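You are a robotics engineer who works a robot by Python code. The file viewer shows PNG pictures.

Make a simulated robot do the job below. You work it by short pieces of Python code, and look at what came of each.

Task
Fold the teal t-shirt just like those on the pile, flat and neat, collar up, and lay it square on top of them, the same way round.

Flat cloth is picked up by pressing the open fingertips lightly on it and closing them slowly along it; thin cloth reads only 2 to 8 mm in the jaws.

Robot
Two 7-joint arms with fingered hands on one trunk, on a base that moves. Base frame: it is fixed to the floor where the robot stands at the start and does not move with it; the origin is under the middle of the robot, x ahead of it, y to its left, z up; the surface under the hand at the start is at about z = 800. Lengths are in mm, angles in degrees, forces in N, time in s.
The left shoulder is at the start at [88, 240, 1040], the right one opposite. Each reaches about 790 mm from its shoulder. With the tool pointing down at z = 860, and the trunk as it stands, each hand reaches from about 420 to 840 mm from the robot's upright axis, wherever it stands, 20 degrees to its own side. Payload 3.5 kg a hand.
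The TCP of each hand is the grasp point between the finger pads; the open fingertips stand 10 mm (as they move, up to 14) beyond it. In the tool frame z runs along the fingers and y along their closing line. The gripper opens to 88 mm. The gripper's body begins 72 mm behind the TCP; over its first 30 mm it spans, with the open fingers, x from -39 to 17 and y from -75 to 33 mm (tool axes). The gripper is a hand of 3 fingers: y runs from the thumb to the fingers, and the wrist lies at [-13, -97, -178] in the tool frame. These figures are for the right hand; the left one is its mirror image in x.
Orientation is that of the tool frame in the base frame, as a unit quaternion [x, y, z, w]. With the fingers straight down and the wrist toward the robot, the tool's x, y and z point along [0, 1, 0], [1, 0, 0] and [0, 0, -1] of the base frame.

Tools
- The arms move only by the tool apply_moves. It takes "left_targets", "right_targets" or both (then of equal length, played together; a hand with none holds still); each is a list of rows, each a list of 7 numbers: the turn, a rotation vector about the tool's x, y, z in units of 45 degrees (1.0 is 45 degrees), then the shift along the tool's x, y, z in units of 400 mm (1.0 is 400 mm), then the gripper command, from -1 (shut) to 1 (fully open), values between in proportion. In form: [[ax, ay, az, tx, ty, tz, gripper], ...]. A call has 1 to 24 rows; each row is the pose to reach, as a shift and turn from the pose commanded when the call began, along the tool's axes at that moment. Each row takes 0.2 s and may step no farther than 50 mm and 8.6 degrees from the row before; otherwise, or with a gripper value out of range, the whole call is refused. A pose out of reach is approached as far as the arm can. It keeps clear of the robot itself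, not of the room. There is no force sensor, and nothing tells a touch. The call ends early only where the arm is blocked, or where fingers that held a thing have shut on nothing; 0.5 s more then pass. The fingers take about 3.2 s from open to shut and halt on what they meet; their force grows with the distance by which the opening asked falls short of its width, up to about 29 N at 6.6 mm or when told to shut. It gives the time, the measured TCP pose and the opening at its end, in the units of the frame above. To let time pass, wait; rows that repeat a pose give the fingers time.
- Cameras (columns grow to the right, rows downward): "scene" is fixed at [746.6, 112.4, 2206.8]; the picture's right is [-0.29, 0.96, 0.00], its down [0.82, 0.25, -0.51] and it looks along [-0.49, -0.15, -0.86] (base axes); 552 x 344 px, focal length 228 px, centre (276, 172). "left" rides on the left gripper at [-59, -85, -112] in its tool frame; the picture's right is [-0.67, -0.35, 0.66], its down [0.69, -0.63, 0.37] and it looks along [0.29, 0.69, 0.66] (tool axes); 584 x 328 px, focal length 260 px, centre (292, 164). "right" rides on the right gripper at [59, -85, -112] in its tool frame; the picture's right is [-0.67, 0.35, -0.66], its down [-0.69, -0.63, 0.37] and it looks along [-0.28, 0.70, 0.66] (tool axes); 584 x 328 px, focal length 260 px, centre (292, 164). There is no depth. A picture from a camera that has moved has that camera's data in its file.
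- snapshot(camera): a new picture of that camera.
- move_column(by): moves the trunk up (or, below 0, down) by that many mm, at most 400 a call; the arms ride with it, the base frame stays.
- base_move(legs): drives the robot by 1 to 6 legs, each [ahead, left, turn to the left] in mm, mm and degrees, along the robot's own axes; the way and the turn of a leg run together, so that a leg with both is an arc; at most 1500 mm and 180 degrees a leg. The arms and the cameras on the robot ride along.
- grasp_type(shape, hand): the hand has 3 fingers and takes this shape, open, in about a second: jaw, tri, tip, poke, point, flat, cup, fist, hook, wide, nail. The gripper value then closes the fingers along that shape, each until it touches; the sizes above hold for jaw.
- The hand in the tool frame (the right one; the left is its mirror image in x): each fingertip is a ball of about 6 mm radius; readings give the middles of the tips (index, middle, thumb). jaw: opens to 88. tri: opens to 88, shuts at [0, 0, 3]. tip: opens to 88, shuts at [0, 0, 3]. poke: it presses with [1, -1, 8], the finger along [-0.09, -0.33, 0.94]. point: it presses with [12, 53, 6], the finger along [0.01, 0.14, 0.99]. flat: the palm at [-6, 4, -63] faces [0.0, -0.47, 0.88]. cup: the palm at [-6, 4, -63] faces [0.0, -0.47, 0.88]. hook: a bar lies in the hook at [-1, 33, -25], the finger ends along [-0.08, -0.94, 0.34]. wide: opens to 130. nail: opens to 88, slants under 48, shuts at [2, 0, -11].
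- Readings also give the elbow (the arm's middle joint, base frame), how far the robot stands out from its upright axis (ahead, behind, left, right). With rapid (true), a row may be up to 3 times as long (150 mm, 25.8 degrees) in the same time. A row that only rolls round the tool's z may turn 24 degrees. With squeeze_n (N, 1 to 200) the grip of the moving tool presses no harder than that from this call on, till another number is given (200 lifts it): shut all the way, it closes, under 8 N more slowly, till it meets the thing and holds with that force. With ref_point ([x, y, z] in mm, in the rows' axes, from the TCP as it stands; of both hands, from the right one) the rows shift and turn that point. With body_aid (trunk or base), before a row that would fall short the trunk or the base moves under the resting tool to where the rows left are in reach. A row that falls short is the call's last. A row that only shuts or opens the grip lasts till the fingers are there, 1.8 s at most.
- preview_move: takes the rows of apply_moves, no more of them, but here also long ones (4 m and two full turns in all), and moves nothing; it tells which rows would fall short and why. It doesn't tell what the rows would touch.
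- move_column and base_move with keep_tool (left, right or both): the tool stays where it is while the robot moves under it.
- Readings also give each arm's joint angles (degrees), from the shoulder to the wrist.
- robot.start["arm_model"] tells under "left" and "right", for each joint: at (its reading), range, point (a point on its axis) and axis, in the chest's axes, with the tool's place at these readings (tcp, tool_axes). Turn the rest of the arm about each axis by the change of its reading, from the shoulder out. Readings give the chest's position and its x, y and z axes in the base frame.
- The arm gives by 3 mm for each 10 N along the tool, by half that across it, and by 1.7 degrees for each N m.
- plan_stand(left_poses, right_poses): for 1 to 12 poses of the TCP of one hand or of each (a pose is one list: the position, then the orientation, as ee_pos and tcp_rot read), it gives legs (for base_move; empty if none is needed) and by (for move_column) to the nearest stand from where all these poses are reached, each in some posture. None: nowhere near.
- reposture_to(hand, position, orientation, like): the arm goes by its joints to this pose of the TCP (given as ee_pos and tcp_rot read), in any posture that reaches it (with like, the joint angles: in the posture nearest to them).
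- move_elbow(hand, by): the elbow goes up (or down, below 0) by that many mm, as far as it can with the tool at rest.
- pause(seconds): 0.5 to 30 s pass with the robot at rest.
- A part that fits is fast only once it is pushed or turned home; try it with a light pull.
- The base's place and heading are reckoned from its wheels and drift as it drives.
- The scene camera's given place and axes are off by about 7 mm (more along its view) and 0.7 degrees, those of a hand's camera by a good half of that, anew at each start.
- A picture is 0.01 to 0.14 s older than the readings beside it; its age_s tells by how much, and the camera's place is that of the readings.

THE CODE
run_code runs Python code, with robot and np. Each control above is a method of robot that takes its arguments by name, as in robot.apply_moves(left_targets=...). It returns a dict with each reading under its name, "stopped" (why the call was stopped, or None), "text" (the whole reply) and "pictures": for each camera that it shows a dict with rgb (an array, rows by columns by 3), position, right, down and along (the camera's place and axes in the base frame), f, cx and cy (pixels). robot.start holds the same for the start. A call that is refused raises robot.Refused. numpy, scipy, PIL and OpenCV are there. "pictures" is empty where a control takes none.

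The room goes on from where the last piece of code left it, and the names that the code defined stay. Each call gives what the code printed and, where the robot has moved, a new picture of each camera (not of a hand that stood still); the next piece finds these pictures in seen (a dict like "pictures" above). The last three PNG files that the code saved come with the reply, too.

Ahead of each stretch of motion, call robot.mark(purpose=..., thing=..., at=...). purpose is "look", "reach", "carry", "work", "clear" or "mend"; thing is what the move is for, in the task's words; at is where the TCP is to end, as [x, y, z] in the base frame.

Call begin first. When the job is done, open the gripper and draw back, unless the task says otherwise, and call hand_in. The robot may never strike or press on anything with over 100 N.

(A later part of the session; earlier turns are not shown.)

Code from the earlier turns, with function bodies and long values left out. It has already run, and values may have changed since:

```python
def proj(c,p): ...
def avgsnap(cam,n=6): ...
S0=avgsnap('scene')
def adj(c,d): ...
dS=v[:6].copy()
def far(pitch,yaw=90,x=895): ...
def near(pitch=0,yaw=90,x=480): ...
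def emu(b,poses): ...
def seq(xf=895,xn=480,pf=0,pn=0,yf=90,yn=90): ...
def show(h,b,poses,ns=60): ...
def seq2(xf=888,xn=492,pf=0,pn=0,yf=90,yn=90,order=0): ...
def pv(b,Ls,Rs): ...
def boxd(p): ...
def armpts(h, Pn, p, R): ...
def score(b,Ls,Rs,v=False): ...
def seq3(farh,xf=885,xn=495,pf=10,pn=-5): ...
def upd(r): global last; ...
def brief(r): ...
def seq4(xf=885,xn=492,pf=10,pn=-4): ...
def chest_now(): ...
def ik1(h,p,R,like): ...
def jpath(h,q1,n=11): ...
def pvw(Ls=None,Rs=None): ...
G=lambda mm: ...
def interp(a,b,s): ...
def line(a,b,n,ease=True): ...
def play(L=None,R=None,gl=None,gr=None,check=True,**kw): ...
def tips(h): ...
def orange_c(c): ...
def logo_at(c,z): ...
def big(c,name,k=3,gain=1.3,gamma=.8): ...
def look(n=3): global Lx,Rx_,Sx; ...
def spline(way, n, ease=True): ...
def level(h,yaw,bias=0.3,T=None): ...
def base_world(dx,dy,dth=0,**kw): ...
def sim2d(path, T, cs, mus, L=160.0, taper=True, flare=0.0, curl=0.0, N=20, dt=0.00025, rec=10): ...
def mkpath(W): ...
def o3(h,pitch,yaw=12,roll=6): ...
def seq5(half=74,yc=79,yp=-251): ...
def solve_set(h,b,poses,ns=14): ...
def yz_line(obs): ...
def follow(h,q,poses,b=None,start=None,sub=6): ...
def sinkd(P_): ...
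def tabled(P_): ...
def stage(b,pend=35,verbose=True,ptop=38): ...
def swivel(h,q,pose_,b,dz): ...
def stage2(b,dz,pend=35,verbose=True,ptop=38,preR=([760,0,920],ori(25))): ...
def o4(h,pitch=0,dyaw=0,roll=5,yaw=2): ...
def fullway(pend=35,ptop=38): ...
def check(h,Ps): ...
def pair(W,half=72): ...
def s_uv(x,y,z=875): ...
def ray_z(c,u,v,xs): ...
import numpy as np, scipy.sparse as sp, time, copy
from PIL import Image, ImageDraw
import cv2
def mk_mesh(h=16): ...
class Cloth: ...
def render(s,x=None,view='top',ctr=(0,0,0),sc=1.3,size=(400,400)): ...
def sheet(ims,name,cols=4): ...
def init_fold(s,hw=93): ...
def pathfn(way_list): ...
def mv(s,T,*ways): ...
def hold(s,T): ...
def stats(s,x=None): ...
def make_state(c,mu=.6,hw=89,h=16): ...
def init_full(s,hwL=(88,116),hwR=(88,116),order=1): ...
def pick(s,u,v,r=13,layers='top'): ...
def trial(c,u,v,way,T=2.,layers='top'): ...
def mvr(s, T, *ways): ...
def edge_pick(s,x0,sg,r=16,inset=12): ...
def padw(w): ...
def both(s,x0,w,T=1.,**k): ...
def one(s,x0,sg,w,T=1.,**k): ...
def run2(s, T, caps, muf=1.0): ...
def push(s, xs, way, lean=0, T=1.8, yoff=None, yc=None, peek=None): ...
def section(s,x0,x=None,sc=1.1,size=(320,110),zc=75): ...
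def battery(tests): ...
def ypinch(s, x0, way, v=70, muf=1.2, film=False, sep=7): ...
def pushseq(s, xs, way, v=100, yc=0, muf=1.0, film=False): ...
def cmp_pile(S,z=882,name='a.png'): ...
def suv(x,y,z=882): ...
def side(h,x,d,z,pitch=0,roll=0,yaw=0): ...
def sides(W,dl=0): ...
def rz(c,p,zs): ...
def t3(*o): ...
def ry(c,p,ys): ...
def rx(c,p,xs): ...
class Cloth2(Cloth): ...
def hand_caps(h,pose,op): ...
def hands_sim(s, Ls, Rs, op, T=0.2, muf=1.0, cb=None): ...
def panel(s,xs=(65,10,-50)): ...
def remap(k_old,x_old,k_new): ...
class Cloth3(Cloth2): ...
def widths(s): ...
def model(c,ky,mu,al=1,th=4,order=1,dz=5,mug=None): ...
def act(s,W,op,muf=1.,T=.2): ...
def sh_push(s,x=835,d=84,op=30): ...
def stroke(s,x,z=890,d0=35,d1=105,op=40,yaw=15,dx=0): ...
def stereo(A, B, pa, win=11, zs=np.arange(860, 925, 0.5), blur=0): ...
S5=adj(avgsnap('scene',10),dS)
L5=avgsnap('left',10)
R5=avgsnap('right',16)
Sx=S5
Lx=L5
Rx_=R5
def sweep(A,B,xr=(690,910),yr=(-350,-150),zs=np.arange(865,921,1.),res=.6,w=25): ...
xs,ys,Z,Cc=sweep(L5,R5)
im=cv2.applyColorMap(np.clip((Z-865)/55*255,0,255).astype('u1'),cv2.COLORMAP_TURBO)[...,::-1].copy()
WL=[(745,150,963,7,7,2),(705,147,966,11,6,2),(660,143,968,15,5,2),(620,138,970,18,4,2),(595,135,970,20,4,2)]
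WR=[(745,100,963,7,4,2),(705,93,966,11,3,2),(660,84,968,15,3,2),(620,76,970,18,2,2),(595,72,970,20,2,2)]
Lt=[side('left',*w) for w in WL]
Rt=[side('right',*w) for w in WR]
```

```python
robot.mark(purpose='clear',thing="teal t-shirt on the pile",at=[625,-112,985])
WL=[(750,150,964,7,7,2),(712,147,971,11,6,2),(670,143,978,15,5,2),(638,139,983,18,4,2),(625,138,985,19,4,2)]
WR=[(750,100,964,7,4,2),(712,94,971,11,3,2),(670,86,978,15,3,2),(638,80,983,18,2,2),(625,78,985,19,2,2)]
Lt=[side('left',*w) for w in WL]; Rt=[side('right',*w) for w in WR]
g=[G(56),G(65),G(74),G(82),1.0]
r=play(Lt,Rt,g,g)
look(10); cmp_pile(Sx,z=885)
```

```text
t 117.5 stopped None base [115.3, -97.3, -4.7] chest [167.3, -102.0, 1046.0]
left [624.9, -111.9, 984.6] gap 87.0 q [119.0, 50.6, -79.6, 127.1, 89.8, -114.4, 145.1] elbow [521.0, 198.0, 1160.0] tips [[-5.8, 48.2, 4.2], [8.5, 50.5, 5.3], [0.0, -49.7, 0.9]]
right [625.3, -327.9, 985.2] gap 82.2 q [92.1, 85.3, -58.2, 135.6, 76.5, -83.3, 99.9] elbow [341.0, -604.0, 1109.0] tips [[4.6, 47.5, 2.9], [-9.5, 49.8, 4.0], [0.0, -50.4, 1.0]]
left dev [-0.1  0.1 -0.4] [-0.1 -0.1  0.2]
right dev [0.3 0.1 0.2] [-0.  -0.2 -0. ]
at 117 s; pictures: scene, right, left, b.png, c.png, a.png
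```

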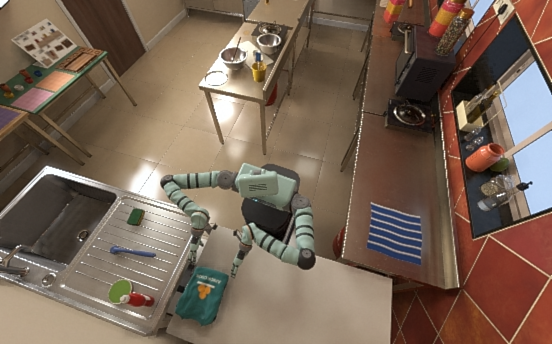

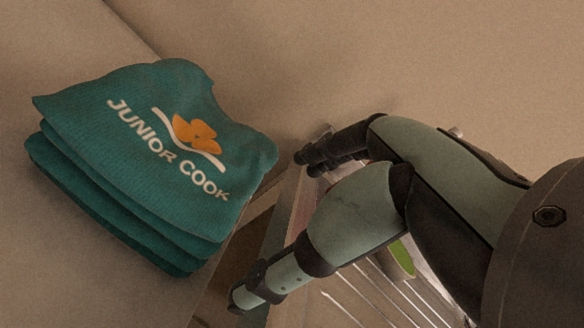

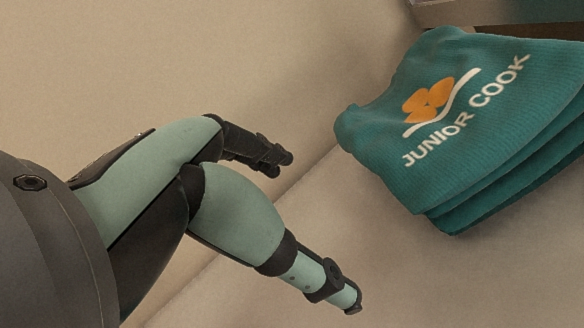

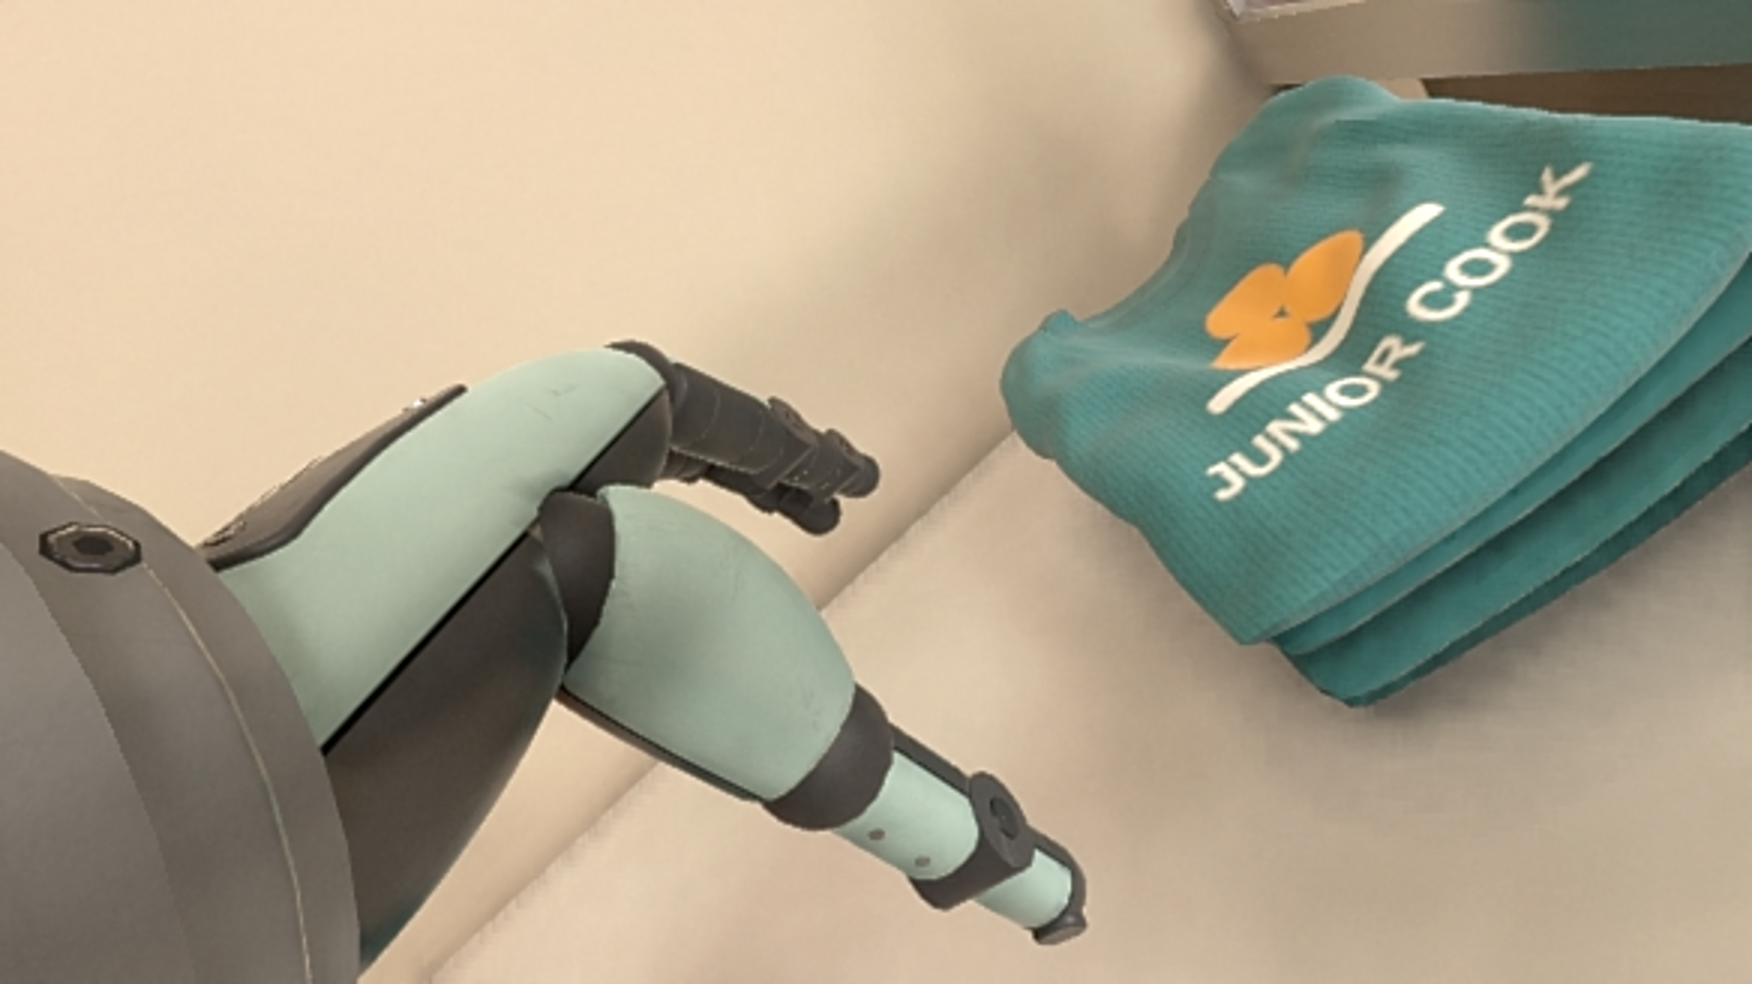

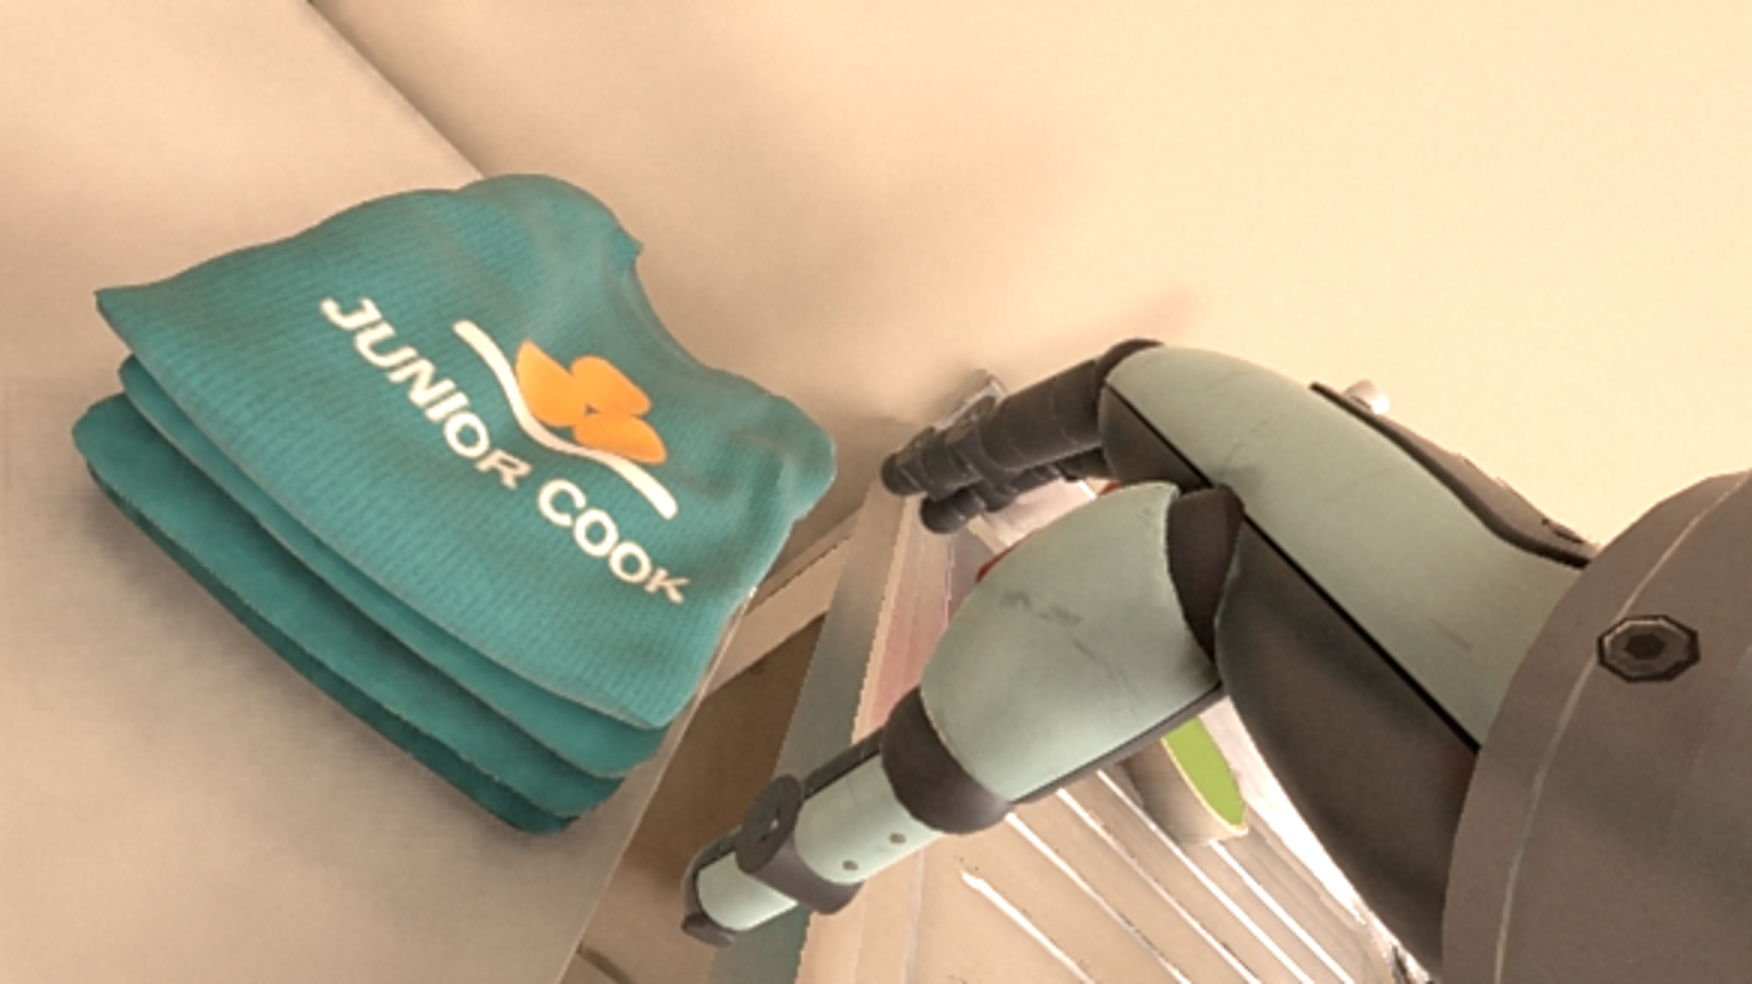

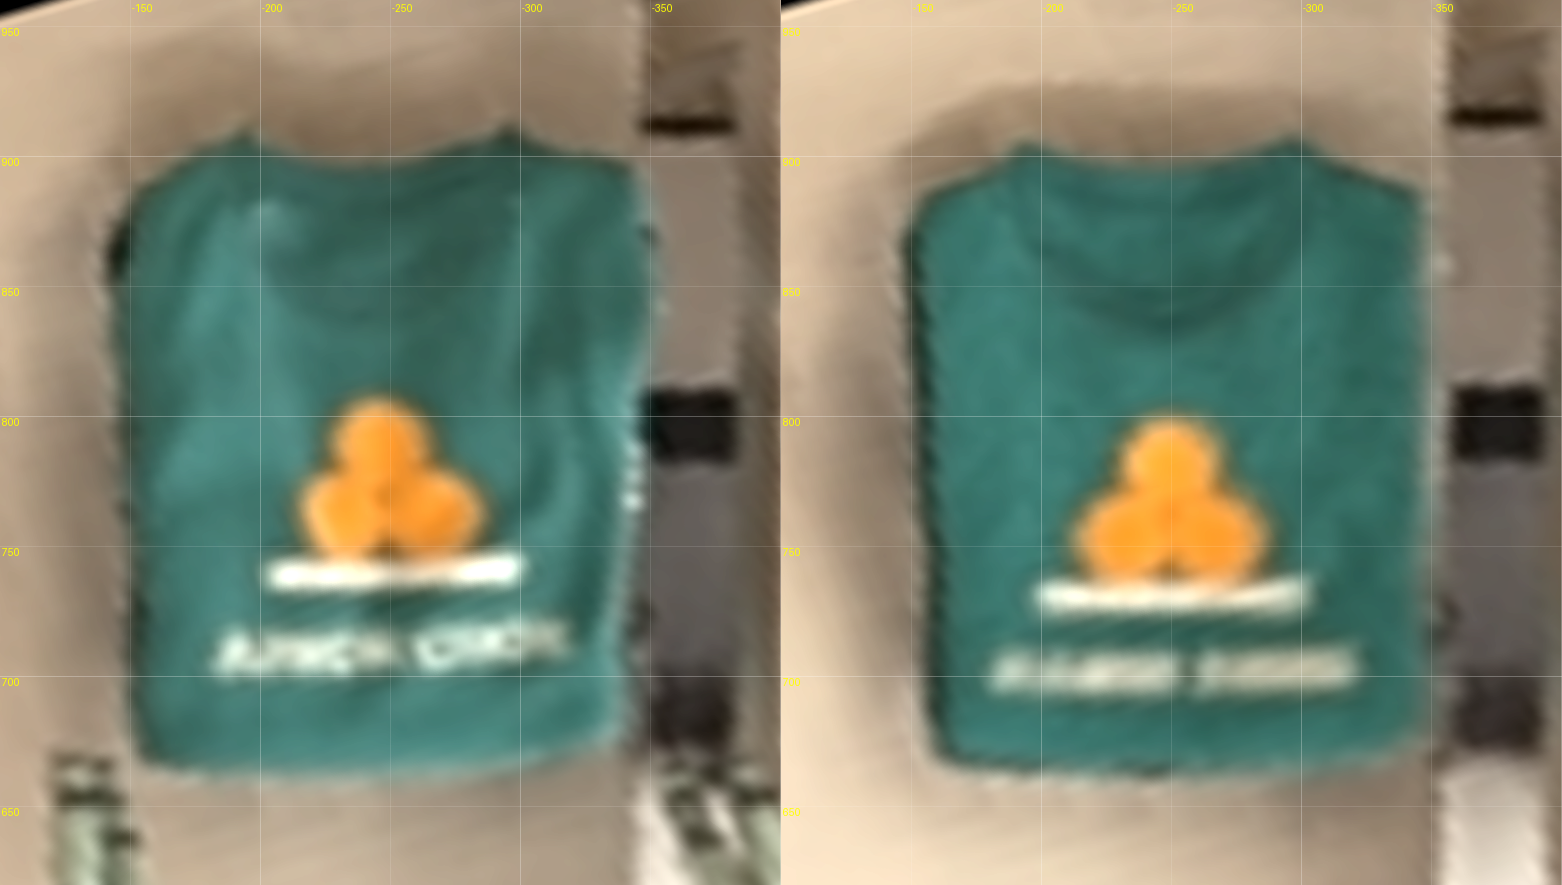

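```python
L6,R6,S6=Lx,Rx_,Sx
for nm,o in {'barL':((L6,1213,408),(R6,458,326),(L5,1528,553)),'barR':((L6,1440,210),(R6,672,512),(R5,425,660)),'hole':((L6,1280,314),(R6,591,410),(L5,1578,362),(R5,333,456)),
  'J':((L6,1222,495),(R6,326,303),(L5,1620,760)),'K':((L6,1590,166),(R6,682,601),(R5,385,862)),'near L corner':((L6,1245,643),(R6,97,291)),'tipL':((L6,1055,312),(R6,642,243),(R5,550,132))}.items(): print(nm,t3(*o))
# silhouette carving: highest the cloth can stand, from all hand views of this state
def mask(c):
    a=cv2.GaussianBlur(c['rgb'].astype('f4'),(0,0),.8); R,G_,B=a[...,0],a[...,1],a[...,2]; return (G_>R*1.12)
xs=np.arange(900,660,-4.); ys=np.arange(-145,-356,-4.); zs=np.arange(860,930,1.); X,Y,Z=np.meshgrid(xs,ys,zs,indexing='ij'); P=np.stack([X,Y,Z],-1); ok=np.ones(X.shape,bool)
for c in(L5,R5,L6,R6):
    m=mask(c).astype('u1'); n,lab,st,_=cv2.connectedComponentsWithStats(m); uv0=proj(c,np.array([[800.,-290,885]]))[0][0].astype(int); m=(lab==lab[uv0[1],uv0[0]]).astype('u1')
    cs,_=cv2.findContours(np.pad(m,0),cv2.RETR_EXTERNAL,cv2.CHAIN_APPROX_NONE); m=cv2.drawContours(np.zeros_like(m),cs,-1,1,-1)
    m2=cv2.morphologyEx(m,cv2.MORPH_CLOSE,np.ones((3,3)))
    uv,_=proj(c,P); u=uv[...,0].astype(int); v=uv[...,1].astype(int); ins=(u>=0)&(u<584)&(v>=0)&(v<328)
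    a=c['rgb'].astype(float); prt=(a[...,0]>1.9*a[...,2])&(a[...,0]>100)
    ok&=~ins|((m2>0)|prt)[np.clip(v,0,327),np.clip(u,0,583)]
H=np.where(ok.any(-1),(ok*Z).max(-1),0)
for i in range(0,len(xs),5): print(int(xs[i]),H[i,[2,4,6,8,11,14,-14,-11,-8,-6,-4,-2]].astype(int))
print(ys[[2,4,6,8,11,14,-14,-11,-8,-6,-4,-2]])
A=Image.fromarray(S0['rgb']).resize((1104,688),Image.BICUBIC); B=Image.fromarray(S6['rgb']).resize((1104,688),Image.BICUBIC); sheet([A,B],'a.png',1)
```

```text
barL (array([ 742., -204.,  889.]), array([0.5, 0.4, 0.2]))
barR (array([ 747., -299.,  887.]), array([2.2, 2.1, 0.2]))
hole (array([ 774., -251.,  879.]), array([1.1, 1.1, 0.6, 0.5]))
J (array([ 707., -183.,  889.]), array([1.1, 1. , 0.2]))
K (array([ 714., -320.,  888.]), array([1.4, 1.5, 0.3]))
near L corner (array([ 668., -158.,  878.]), array([1.5, 1.5]))
tipL (array([ 908., -202.,  885.]), array([3.7, 2.2, 2.5]))
900 [  0 872 881 885 884 884 877 884 884 884 886 880]
880 [860 887 891 894 894 892 887 893 893 895 894 887]
860 [885 893 898 901 902 901 898 903 904 903 898 893]
840 [884 896 905 908 911 904 909 912 911 906 902 894]
820 [883 895 907 914 920 909 918 921 915 909 899 866]
800 [885 895 903 914 927 917 929 925 916 902 889 871]
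780 [888 898 908 916 928 925 929 927 904 898 890 868]
760 [  0 899 910 920 929 929 929 916 906 896 886   0]
740 [  0 896 910 921 929 928 928 917 903 893 882   0]
720 [  0 888 907 922 929 929 929 914 900 892 881   0]
700 [  0 887 899 916 929 929 926 912 900 891 882   0]
680 [  0 880 898 912 929 929 924 911 898 905 880   0]
[-153. -161. -169. -177. -189. -201. -301. -313. -325. -333. -341. -349.]
at 117 s; pictures: a.png
```

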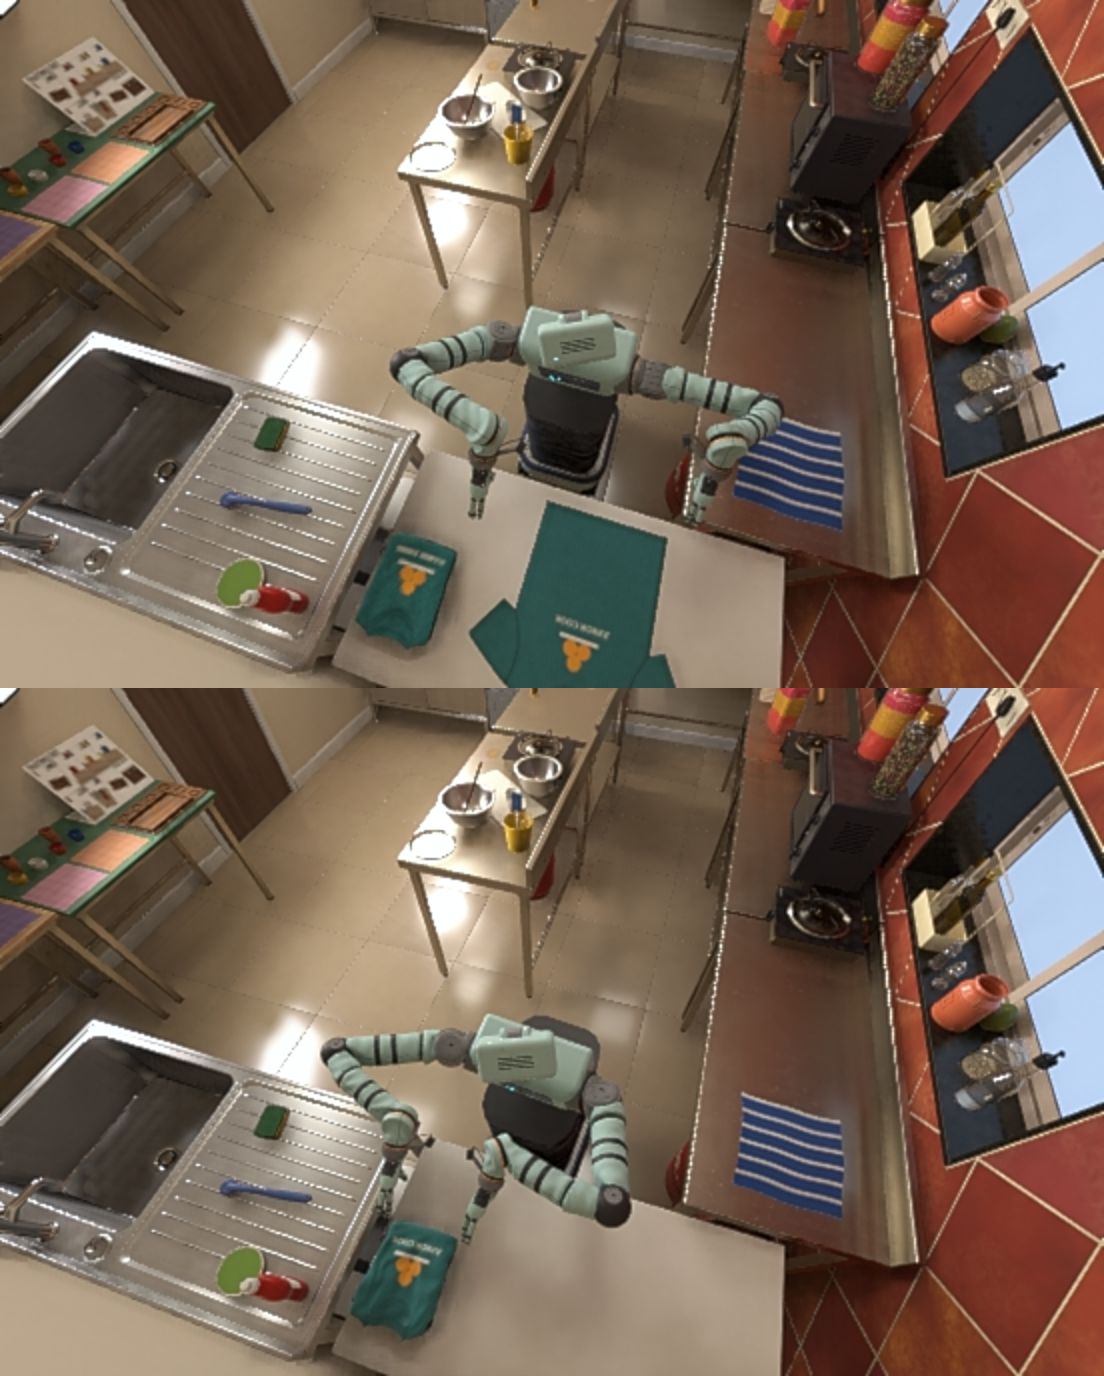

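Request:
hand_in()

```text
Handed in.
```

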